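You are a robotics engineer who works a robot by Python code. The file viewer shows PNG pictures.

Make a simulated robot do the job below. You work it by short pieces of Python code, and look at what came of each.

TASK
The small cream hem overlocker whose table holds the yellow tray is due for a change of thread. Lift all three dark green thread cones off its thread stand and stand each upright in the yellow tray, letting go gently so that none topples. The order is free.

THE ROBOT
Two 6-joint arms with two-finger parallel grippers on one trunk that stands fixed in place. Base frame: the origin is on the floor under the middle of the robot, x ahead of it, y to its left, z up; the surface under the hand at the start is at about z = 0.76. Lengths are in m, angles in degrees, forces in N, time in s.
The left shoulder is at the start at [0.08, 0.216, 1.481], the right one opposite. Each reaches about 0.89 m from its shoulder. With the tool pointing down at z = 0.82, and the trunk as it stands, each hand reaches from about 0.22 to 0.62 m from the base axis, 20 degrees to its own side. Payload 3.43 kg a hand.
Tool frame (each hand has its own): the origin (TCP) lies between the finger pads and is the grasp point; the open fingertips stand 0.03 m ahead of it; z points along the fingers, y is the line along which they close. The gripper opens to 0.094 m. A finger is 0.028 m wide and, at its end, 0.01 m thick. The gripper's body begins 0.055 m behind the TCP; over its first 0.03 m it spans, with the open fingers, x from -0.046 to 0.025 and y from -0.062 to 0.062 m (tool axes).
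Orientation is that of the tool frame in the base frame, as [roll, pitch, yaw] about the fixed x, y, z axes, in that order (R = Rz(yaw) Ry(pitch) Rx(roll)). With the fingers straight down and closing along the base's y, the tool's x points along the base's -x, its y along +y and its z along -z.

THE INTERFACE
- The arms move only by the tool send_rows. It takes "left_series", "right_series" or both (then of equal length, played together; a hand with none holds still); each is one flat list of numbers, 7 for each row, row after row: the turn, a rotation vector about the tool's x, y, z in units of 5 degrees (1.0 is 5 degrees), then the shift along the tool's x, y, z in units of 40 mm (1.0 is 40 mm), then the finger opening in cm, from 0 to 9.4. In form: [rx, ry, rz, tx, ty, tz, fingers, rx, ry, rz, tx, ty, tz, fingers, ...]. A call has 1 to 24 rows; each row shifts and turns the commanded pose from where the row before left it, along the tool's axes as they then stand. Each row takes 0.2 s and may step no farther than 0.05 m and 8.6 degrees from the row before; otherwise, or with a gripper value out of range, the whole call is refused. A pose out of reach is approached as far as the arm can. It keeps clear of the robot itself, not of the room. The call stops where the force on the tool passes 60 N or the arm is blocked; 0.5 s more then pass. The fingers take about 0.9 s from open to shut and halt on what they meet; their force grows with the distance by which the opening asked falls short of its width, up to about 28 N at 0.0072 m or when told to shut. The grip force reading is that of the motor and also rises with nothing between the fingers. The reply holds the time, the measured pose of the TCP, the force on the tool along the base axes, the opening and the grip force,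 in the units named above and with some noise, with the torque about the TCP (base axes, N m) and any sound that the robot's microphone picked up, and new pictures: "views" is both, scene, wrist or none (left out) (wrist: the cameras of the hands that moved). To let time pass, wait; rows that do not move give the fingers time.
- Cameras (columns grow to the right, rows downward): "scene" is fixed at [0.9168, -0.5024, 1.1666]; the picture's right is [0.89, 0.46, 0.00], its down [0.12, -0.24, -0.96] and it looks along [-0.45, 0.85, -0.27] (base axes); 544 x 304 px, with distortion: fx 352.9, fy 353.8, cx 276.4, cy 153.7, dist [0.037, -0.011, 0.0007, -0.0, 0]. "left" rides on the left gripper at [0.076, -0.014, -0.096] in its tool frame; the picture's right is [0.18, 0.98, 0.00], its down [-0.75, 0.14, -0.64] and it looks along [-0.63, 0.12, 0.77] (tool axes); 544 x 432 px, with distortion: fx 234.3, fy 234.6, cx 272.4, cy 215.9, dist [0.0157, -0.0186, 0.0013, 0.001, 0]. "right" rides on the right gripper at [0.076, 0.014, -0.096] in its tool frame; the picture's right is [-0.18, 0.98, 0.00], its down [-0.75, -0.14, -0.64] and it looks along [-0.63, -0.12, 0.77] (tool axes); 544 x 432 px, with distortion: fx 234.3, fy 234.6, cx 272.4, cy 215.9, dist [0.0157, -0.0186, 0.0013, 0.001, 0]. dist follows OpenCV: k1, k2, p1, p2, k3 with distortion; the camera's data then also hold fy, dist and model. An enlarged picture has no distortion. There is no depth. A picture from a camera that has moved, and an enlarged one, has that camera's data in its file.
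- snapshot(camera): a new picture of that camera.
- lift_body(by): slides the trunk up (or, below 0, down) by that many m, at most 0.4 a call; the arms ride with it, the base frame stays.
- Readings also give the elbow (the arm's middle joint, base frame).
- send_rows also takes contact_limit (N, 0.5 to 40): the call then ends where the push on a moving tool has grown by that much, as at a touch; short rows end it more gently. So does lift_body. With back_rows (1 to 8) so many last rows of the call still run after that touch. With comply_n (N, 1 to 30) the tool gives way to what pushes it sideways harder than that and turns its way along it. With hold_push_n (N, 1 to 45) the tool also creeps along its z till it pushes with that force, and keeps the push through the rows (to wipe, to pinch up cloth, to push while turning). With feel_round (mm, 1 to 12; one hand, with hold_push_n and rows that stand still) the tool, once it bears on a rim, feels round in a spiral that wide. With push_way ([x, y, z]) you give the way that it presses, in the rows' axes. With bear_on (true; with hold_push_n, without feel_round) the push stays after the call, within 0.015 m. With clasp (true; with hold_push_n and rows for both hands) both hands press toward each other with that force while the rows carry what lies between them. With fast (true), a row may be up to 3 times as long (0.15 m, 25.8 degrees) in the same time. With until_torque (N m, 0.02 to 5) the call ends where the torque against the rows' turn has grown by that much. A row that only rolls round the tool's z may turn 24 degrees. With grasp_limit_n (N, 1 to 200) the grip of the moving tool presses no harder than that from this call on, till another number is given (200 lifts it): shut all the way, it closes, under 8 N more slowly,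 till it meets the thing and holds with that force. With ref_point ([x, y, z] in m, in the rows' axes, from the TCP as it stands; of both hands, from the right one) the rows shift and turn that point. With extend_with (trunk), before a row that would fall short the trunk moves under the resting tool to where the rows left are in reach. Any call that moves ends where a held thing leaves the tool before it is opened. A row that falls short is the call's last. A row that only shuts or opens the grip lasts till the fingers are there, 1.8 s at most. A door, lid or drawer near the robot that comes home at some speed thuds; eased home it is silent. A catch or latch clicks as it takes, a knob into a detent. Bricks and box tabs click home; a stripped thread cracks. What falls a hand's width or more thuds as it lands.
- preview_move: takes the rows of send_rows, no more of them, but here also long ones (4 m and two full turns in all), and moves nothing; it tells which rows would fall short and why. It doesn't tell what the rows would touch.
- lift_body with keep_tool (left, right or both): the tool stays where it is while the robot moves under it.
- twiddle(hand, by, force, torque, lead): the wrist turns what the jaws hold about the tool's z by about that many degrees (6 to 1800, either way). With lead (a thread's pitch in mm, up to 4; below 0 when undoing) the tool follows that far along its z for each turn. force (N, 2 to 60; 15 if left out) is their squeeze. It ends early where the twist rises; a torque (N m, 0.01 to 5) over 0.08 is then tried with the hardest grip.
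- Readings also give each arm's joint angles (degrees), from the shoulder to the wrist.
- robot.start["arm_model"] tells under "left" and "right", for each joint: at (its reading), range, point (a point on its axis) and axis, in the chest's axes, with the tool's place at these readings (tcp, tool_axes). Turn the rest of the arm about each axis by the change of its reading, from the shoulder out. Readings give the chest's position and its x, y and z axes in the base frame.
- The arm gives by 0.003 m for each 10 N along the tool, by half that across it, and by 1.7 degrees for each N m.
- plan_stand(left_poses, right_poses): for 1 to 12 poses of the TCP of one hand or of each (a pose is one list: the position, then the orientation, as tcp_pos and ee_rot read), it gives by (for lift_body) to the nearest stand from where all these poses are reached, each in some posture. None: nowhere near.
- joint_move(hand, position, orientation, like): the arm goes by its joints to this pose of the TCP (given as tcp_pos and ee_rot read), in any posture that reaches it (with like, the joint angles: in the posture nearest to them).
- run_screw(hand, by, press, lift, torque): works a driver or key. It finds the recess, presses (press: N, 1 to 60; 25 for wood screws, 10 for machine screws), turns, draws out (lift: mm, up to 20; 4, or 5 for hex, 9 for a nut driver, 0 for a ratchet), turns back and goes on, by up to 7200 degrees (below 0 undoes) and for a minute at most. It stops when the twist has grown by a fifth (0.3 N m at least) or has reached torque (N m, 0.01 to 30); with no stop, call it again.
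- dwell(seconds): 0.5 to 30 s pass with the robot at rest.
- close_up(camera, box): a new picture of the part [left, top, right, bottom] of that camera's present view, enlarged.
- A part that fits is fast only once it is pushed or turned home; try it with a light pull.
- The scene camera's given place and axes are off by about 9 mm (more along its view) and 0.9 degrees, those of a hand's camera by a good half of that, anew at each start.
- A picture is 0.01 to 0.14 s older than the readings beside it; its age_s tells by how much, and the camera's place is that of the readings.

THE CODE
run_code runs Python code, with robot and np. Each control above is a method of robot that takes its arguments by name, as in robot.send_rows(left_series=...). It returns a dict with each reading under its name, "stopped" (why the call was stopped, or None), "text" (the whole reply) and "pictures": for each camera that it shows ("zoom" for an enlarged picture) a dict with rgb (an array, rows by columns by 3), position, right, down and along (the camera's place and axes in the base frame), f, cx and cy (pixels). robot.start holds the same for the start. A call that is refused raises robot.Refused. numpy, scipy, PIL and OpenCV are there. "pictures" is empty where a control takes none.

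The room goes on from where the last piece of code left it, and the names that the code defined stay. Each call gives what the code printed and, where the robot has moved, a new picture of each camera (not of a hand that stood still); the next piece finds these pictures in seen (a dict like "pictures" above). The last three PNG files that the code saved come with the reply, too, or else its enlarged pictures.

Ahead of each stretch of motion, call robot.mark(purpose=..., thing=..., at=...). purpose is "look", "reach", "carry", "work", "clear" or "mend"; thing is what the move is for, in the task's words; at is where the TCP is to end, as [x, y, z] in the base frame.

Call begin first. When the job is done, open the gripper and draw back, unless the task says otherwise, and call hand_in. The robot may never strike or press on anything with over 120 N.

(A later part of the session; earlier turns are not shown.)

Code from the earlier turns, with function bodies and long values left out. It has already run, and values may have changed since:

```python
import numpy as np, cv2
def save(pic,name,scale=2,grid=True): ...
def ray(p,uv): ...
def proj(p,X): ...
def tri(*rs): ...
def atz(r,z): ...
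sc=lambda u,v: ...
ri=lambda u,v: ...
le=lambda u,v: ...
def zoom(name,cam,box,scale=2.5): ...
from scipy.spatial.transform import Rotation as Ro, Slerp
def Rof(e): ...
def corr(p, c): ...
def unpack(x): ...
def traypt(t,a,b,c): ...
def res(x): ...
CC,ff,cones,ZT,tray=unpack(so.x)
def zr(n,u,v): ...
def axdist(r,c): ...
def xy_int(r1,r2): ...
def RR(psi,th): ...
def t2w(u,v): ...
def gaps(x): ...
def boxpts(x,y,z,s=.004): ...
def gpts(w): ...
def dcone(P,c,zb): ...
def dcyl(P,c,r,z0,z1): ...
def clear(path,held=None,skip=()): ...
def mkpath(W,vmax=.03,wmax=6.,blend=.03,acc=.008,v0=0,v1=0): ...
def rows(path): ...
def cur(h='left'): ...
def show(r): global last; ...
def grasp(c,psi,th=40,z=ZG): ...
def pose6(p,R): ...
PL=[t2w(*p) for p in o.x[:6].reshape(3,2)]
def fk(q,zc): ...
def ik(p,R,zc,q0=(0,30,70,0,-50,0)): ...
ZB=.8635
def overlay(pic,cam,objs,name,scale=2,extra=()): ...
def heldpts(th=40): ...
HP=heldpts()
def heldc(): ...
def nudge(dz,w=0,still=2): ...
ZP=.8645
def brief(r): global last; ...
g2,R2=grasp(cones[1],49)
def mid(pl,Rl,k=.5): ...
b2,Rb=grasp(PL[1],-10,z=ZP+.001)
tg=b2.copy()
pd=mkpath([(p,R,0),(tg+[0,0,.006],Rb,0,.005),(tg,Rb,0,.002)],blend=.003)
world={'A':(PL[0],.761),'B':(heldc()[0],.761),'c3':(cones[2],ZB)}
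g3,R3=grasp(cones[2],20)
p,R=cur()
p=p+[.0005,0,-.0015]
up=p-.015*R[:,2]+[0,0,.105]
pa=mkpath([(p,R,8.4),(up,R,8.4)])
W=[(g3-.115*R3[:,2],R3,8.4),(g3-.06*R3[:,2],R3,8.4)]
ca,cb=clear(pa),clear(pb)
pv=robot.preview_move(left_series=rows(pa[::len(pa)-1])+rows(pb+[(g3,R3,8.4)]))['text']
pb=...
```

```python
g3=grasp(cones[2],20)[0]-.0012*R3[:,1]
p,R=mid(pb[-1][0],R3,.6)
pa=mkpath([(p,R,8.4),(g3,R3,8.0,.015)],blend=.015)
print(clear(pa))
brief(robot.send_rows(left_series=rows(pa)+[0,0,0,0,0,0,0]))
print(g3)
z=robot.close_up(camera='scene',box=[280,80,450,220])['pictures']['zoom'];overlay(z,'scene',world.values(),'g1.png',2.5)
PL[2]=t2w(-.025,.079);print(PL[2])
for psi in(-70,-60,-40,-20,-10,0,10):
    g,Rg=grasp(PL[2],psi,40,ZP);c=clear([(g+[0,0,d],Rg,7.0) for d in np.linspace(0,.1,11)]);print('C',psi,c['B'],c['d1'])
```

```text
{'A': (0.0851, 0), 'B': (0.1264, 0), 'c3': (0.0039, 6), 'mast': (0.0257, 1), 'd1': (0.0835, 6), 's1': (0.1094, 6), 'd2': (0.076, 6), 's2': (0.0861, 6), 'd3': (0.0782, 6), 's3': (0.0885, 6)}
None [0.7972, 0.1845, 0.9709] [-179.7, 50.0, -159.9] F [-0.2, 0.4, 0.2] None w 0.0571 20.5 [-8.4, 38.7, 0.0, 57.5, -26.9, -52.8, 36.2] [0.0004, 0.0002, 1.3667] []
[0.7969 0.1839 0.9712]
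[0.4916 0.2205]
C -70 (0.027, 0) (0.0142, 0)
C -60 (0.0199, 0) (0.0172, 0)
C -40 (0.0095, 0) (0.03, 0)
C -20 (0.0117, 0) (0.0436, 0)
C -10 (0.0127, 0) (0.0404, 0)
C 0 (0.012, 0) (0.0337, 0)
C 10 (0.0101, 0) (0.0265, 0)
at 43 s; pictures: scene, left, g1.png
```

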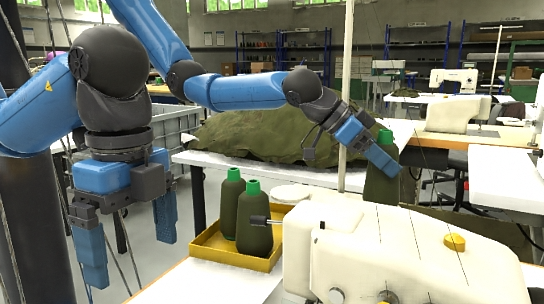

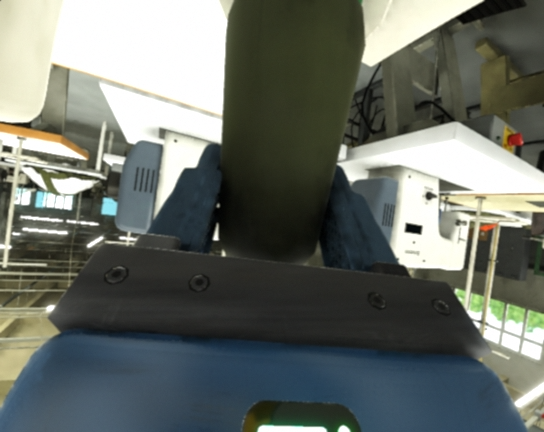

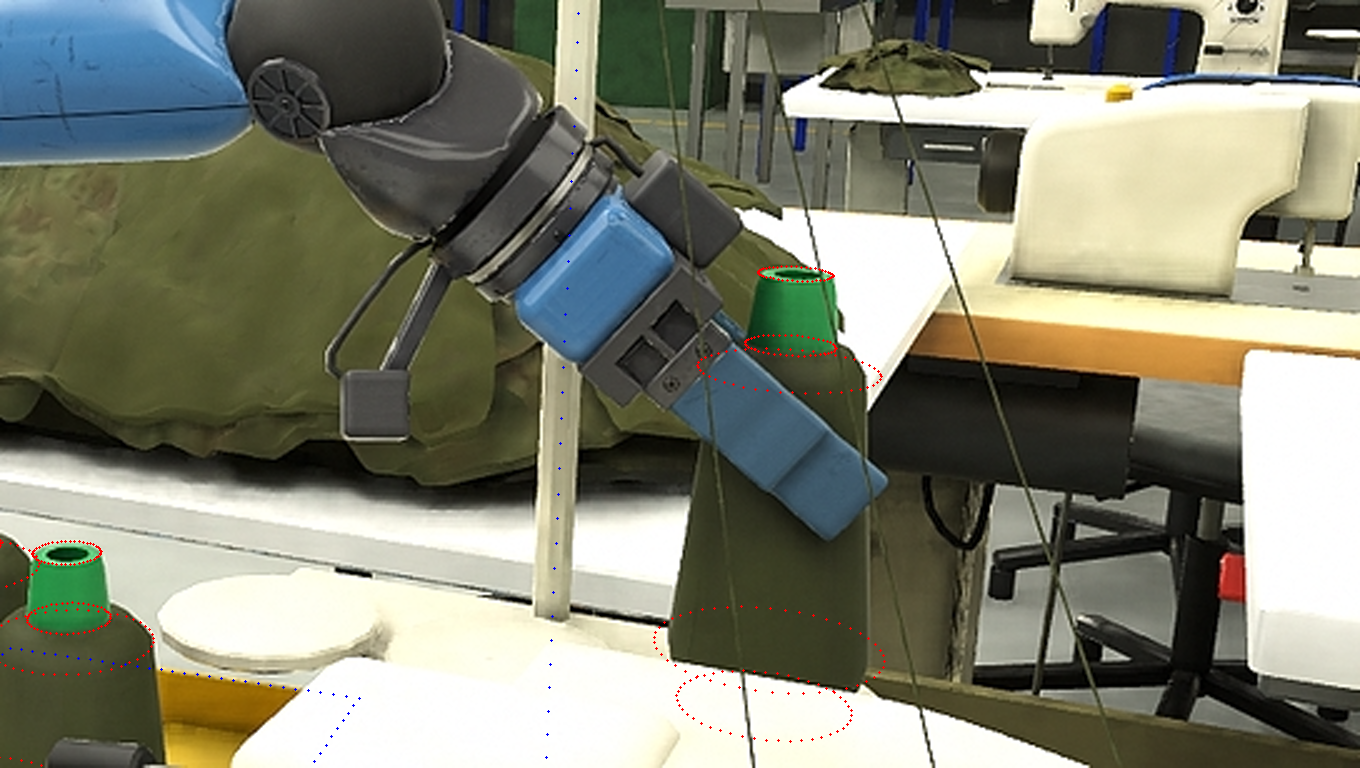

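```python
p,R=mid(g3,R3)
c3,Rc=grasp(PL[2],-10,z=ZP)
pa=mkpath([(p,R,0),(p+[0,0,.04],R,0,.014),(*grasp([.68,.171],15,z=1.012),0,.035),(*grasp([.56,.205],-2,z=1.012),0,.035),(c3+[0,0,.13],Rc,0),(c3+[0,0,.036],Rc,0,.02)],blend=.03)
cl=clear(pa[3:],HP,skip=('c3',));print(len(pa)-1,cl)
pv=robot.preview_move(left_series=rows(pa))['text'];print(pv)
if pv.startswith('every') and min(v[0] for v in cl.values())>.012:
    robot.mark(purpose='carry',thing='far thread cone to the yellow tray',at=[float(a) for a in c3])
    brief(robot.send_rows(left_series=rows(pa)));print(pa[-1][0])
    z=robot.close_up(camera='scene',box=[160,120,330,270])['pictures']['zoom'];overlay(z,'scene',[heldc()],'g1.png',2.5)
    overlay(robot.snapshot(camera='left')['pictures']['left'],'left',[heldc(),world['A'],world['B']],'ol.png')
```

```text
20 {'A': (0.0612, 5), 'B': (0.0176, 17), 'mast': (0.0122, 3), 'd1': (0.0264, 14), 's1': (0.0475, 8), 'd2': (0.0381, 0), 's2': (0.0461, 3), 'd3': (0.0311, 0), 's3': (0.042, 0)}
every row is in reach
None [0.4876, 0.2214, 0.9039] [-179.9, 50.0, 170.2] F [-0.3, 0.8, -1.1] None w 0.0571 20.1 [7.3, -15.9, 0.0, 117.7, 16.3, -54.2, -20.9] [0.0005, 0.0003, 1.3667] []
[0.4878 0.2211 0.9037]
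at 47 s; pictures: scene, left, g1.png, ol.png
```

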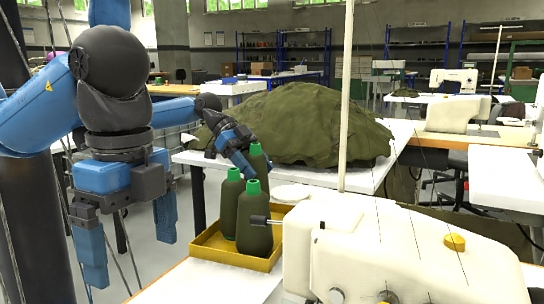

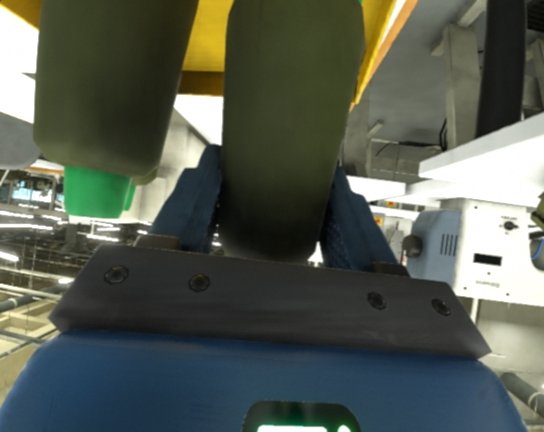

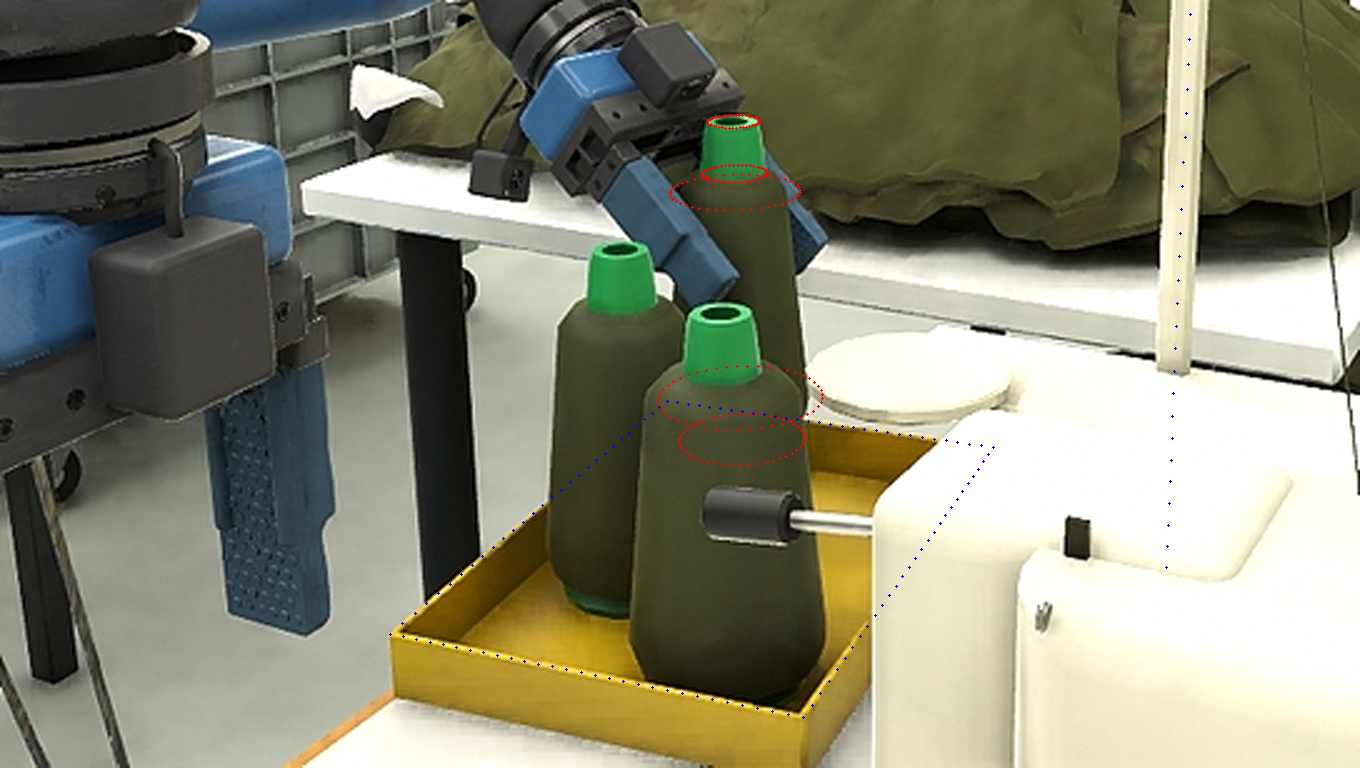

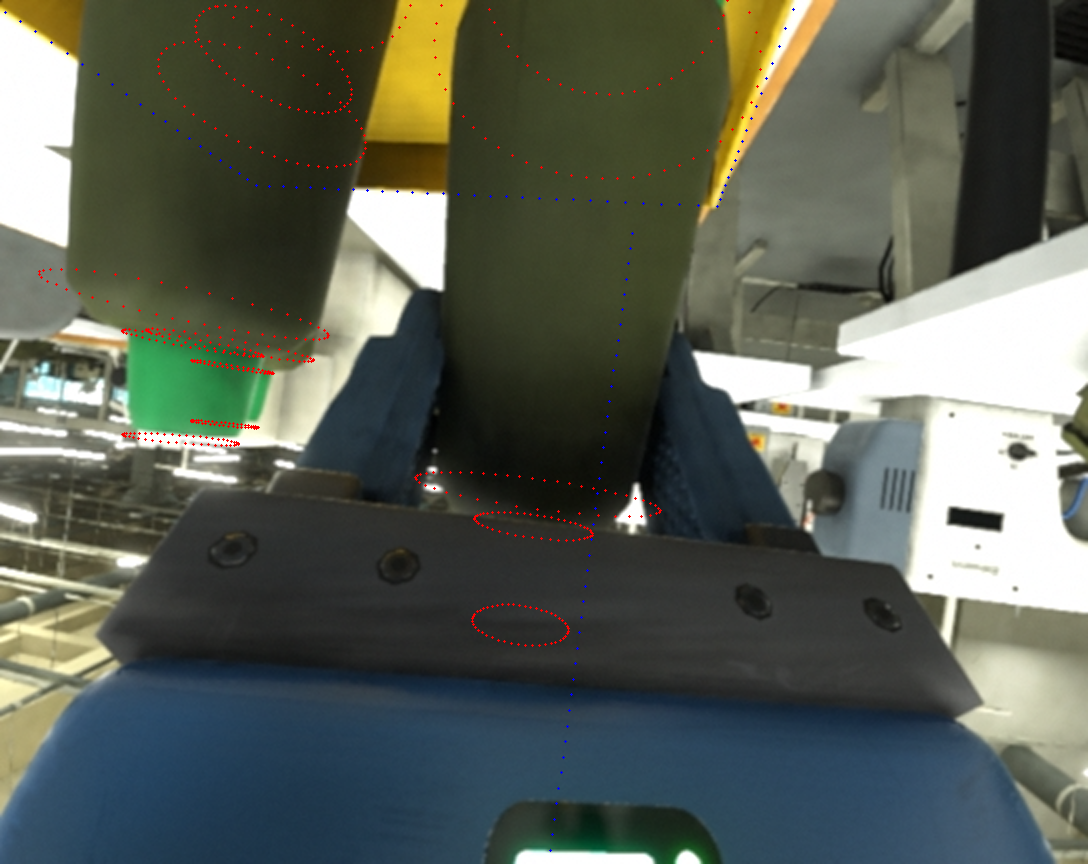

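```python
p,R=mid(pa[-1][0],Rc)
tg=c3+[0,-.0007,0];tg[2]=.8657
pd=mkpath([(p,R,0),(tg+[0,0,.006],Rc,0,.005),(tg,Rc,0,.002)],blend=.003)
brief(robot.send_rows(left_series=rows(pd)+[0,0,0,0,0,0,0]*2,contact_limit=7))
```

```text
None [0.4878, 0.2195, 0.8684] [-179.9, 50.1, 170.2] F [-0.1, -0.2, 4.4] [-0.8, 0.33, 4.11] w 0.0571 20.0 [7.1, -16.1, 0.0, 111.3, 17.8, -47.8, -23.2] [-0.0001, -0.0006, 1.3658] []
at 50 s; pictures: scene, left
```

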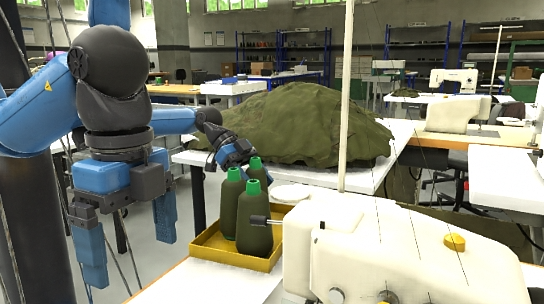

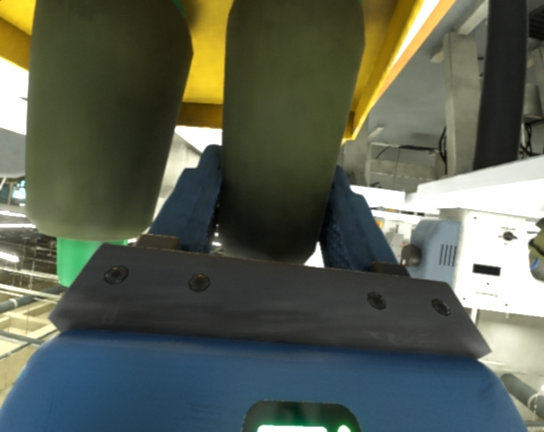

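```python
world={'A':world['A'],'B':world['B'],'C':(heldc()[0],.761)}
p,R=cur();p=p+[0,0,-.002]
end=np.array([.42,.24,1.01])
pa=mkpath([(p,R,7.2),(p-.015*R[:,2]+[0,0,.06],R,7.6,.018),(end,RR(-10,60),9.4)])
cl=clear(pa);print(len(pa),cl)
pv=robot.preview_move(left_series=rows(pa))['text'];print(pv)
if pv.startswith('every') and cl['B'][0]>.008 and cl['C'][0]>0:
    robot.mark(purpose='clear',thing='third thread cone, standing in the yellow tray',at=[float(a) for a in end])
    brief(robot.send_rows(left_series=[0,0,0,0,0,0,7.2]+rows(pa)))
    z=robot.close_up(camera='scene',box=[170,140,340,285])['pictures']['zoom'];overlay(z,'scene',world.values(),'g1.png',2.5)
    overlay(robot.snapshot(camera='left')['pictures']['left'],'left',world.values(),'ol.png')
```

```text
12 {'A': (0.076, 0), 'B': (0.01, 0), 'C': (0.0009, 0), 'mast': (0.1655, 0), 'd1': (0.0407, 0), 's1': (0.0817, 0), 'd2': (0.1402, 0), 's2': (0.1812, 0), 'd3': (0.2357, 0), 's3': (0.2767, 0)}
every row is in reach
None [0.4209, 0.2401, 1.0098] [179.7, 30.2, 169.7] F [-0.8, 0.5, 0.7] None w 0.094 0.1 [9.7, -9.0, 0.0, 141.0, 9.7, -103.0, -15.1] [0.0004, 0.0003, 1.3664] []
at 54 s; pictures: scene, left, g1.png, ol.png
```

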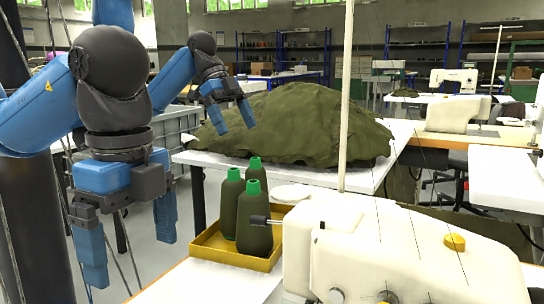

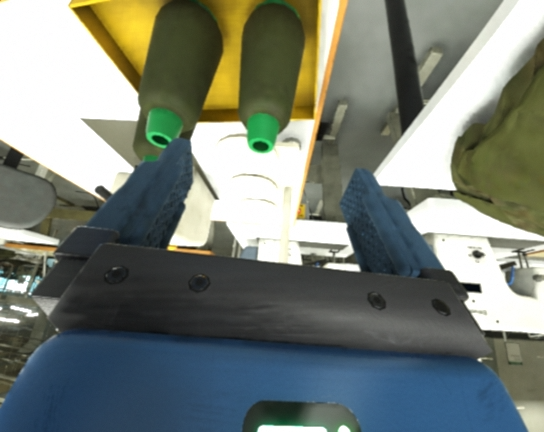

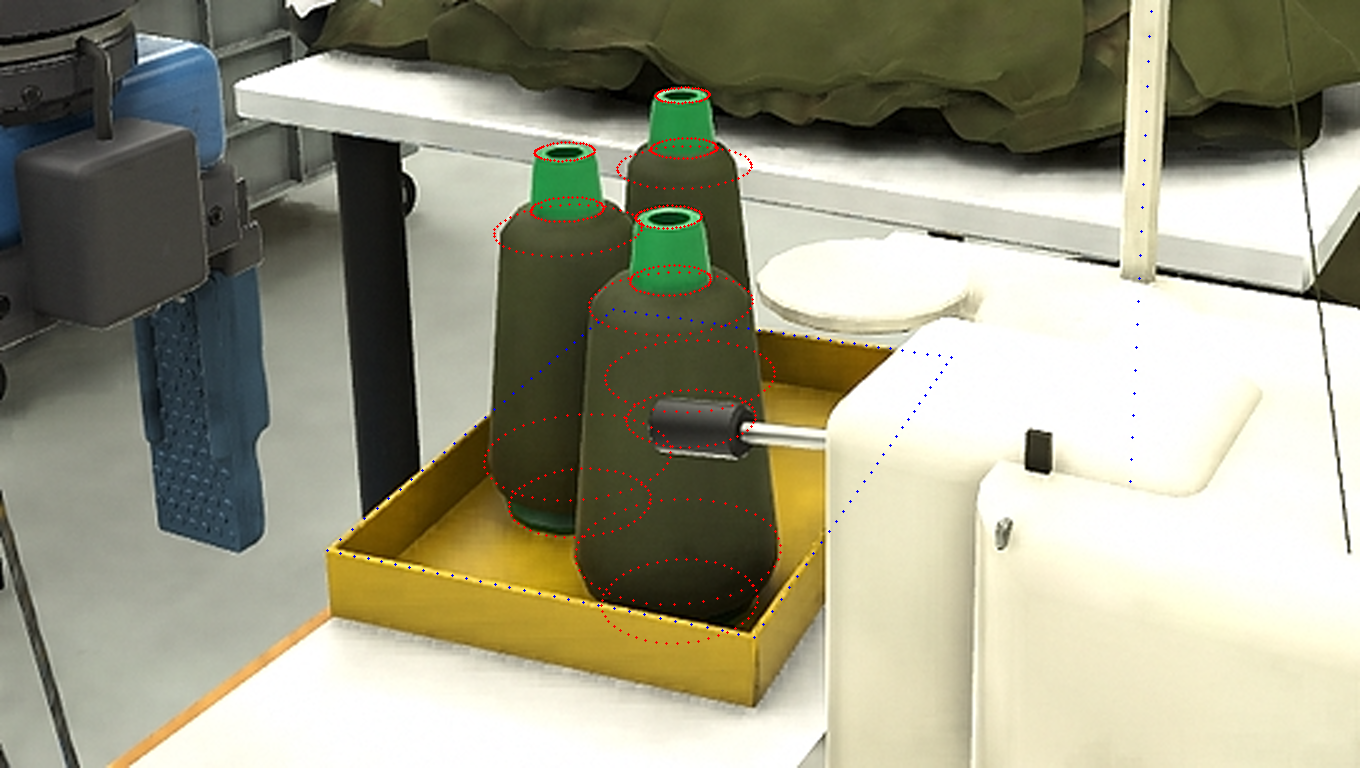

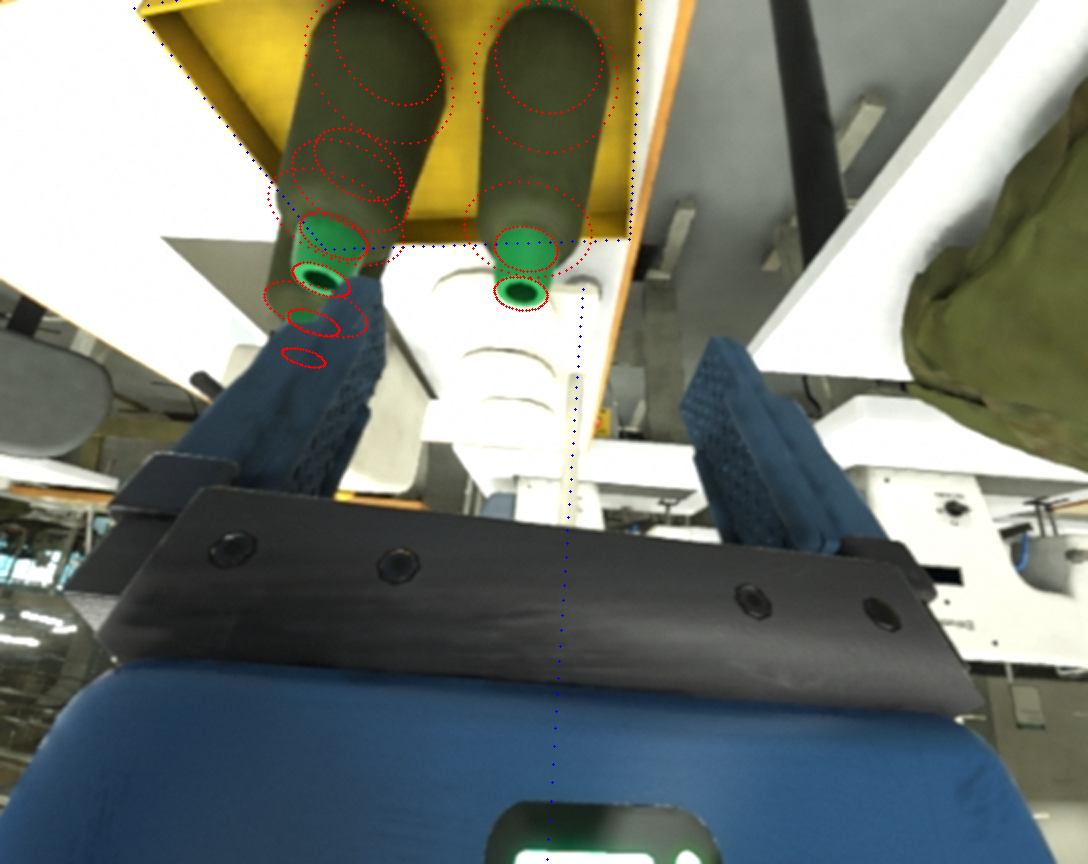

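Request:
hand_in()

```text
Handed in.
```

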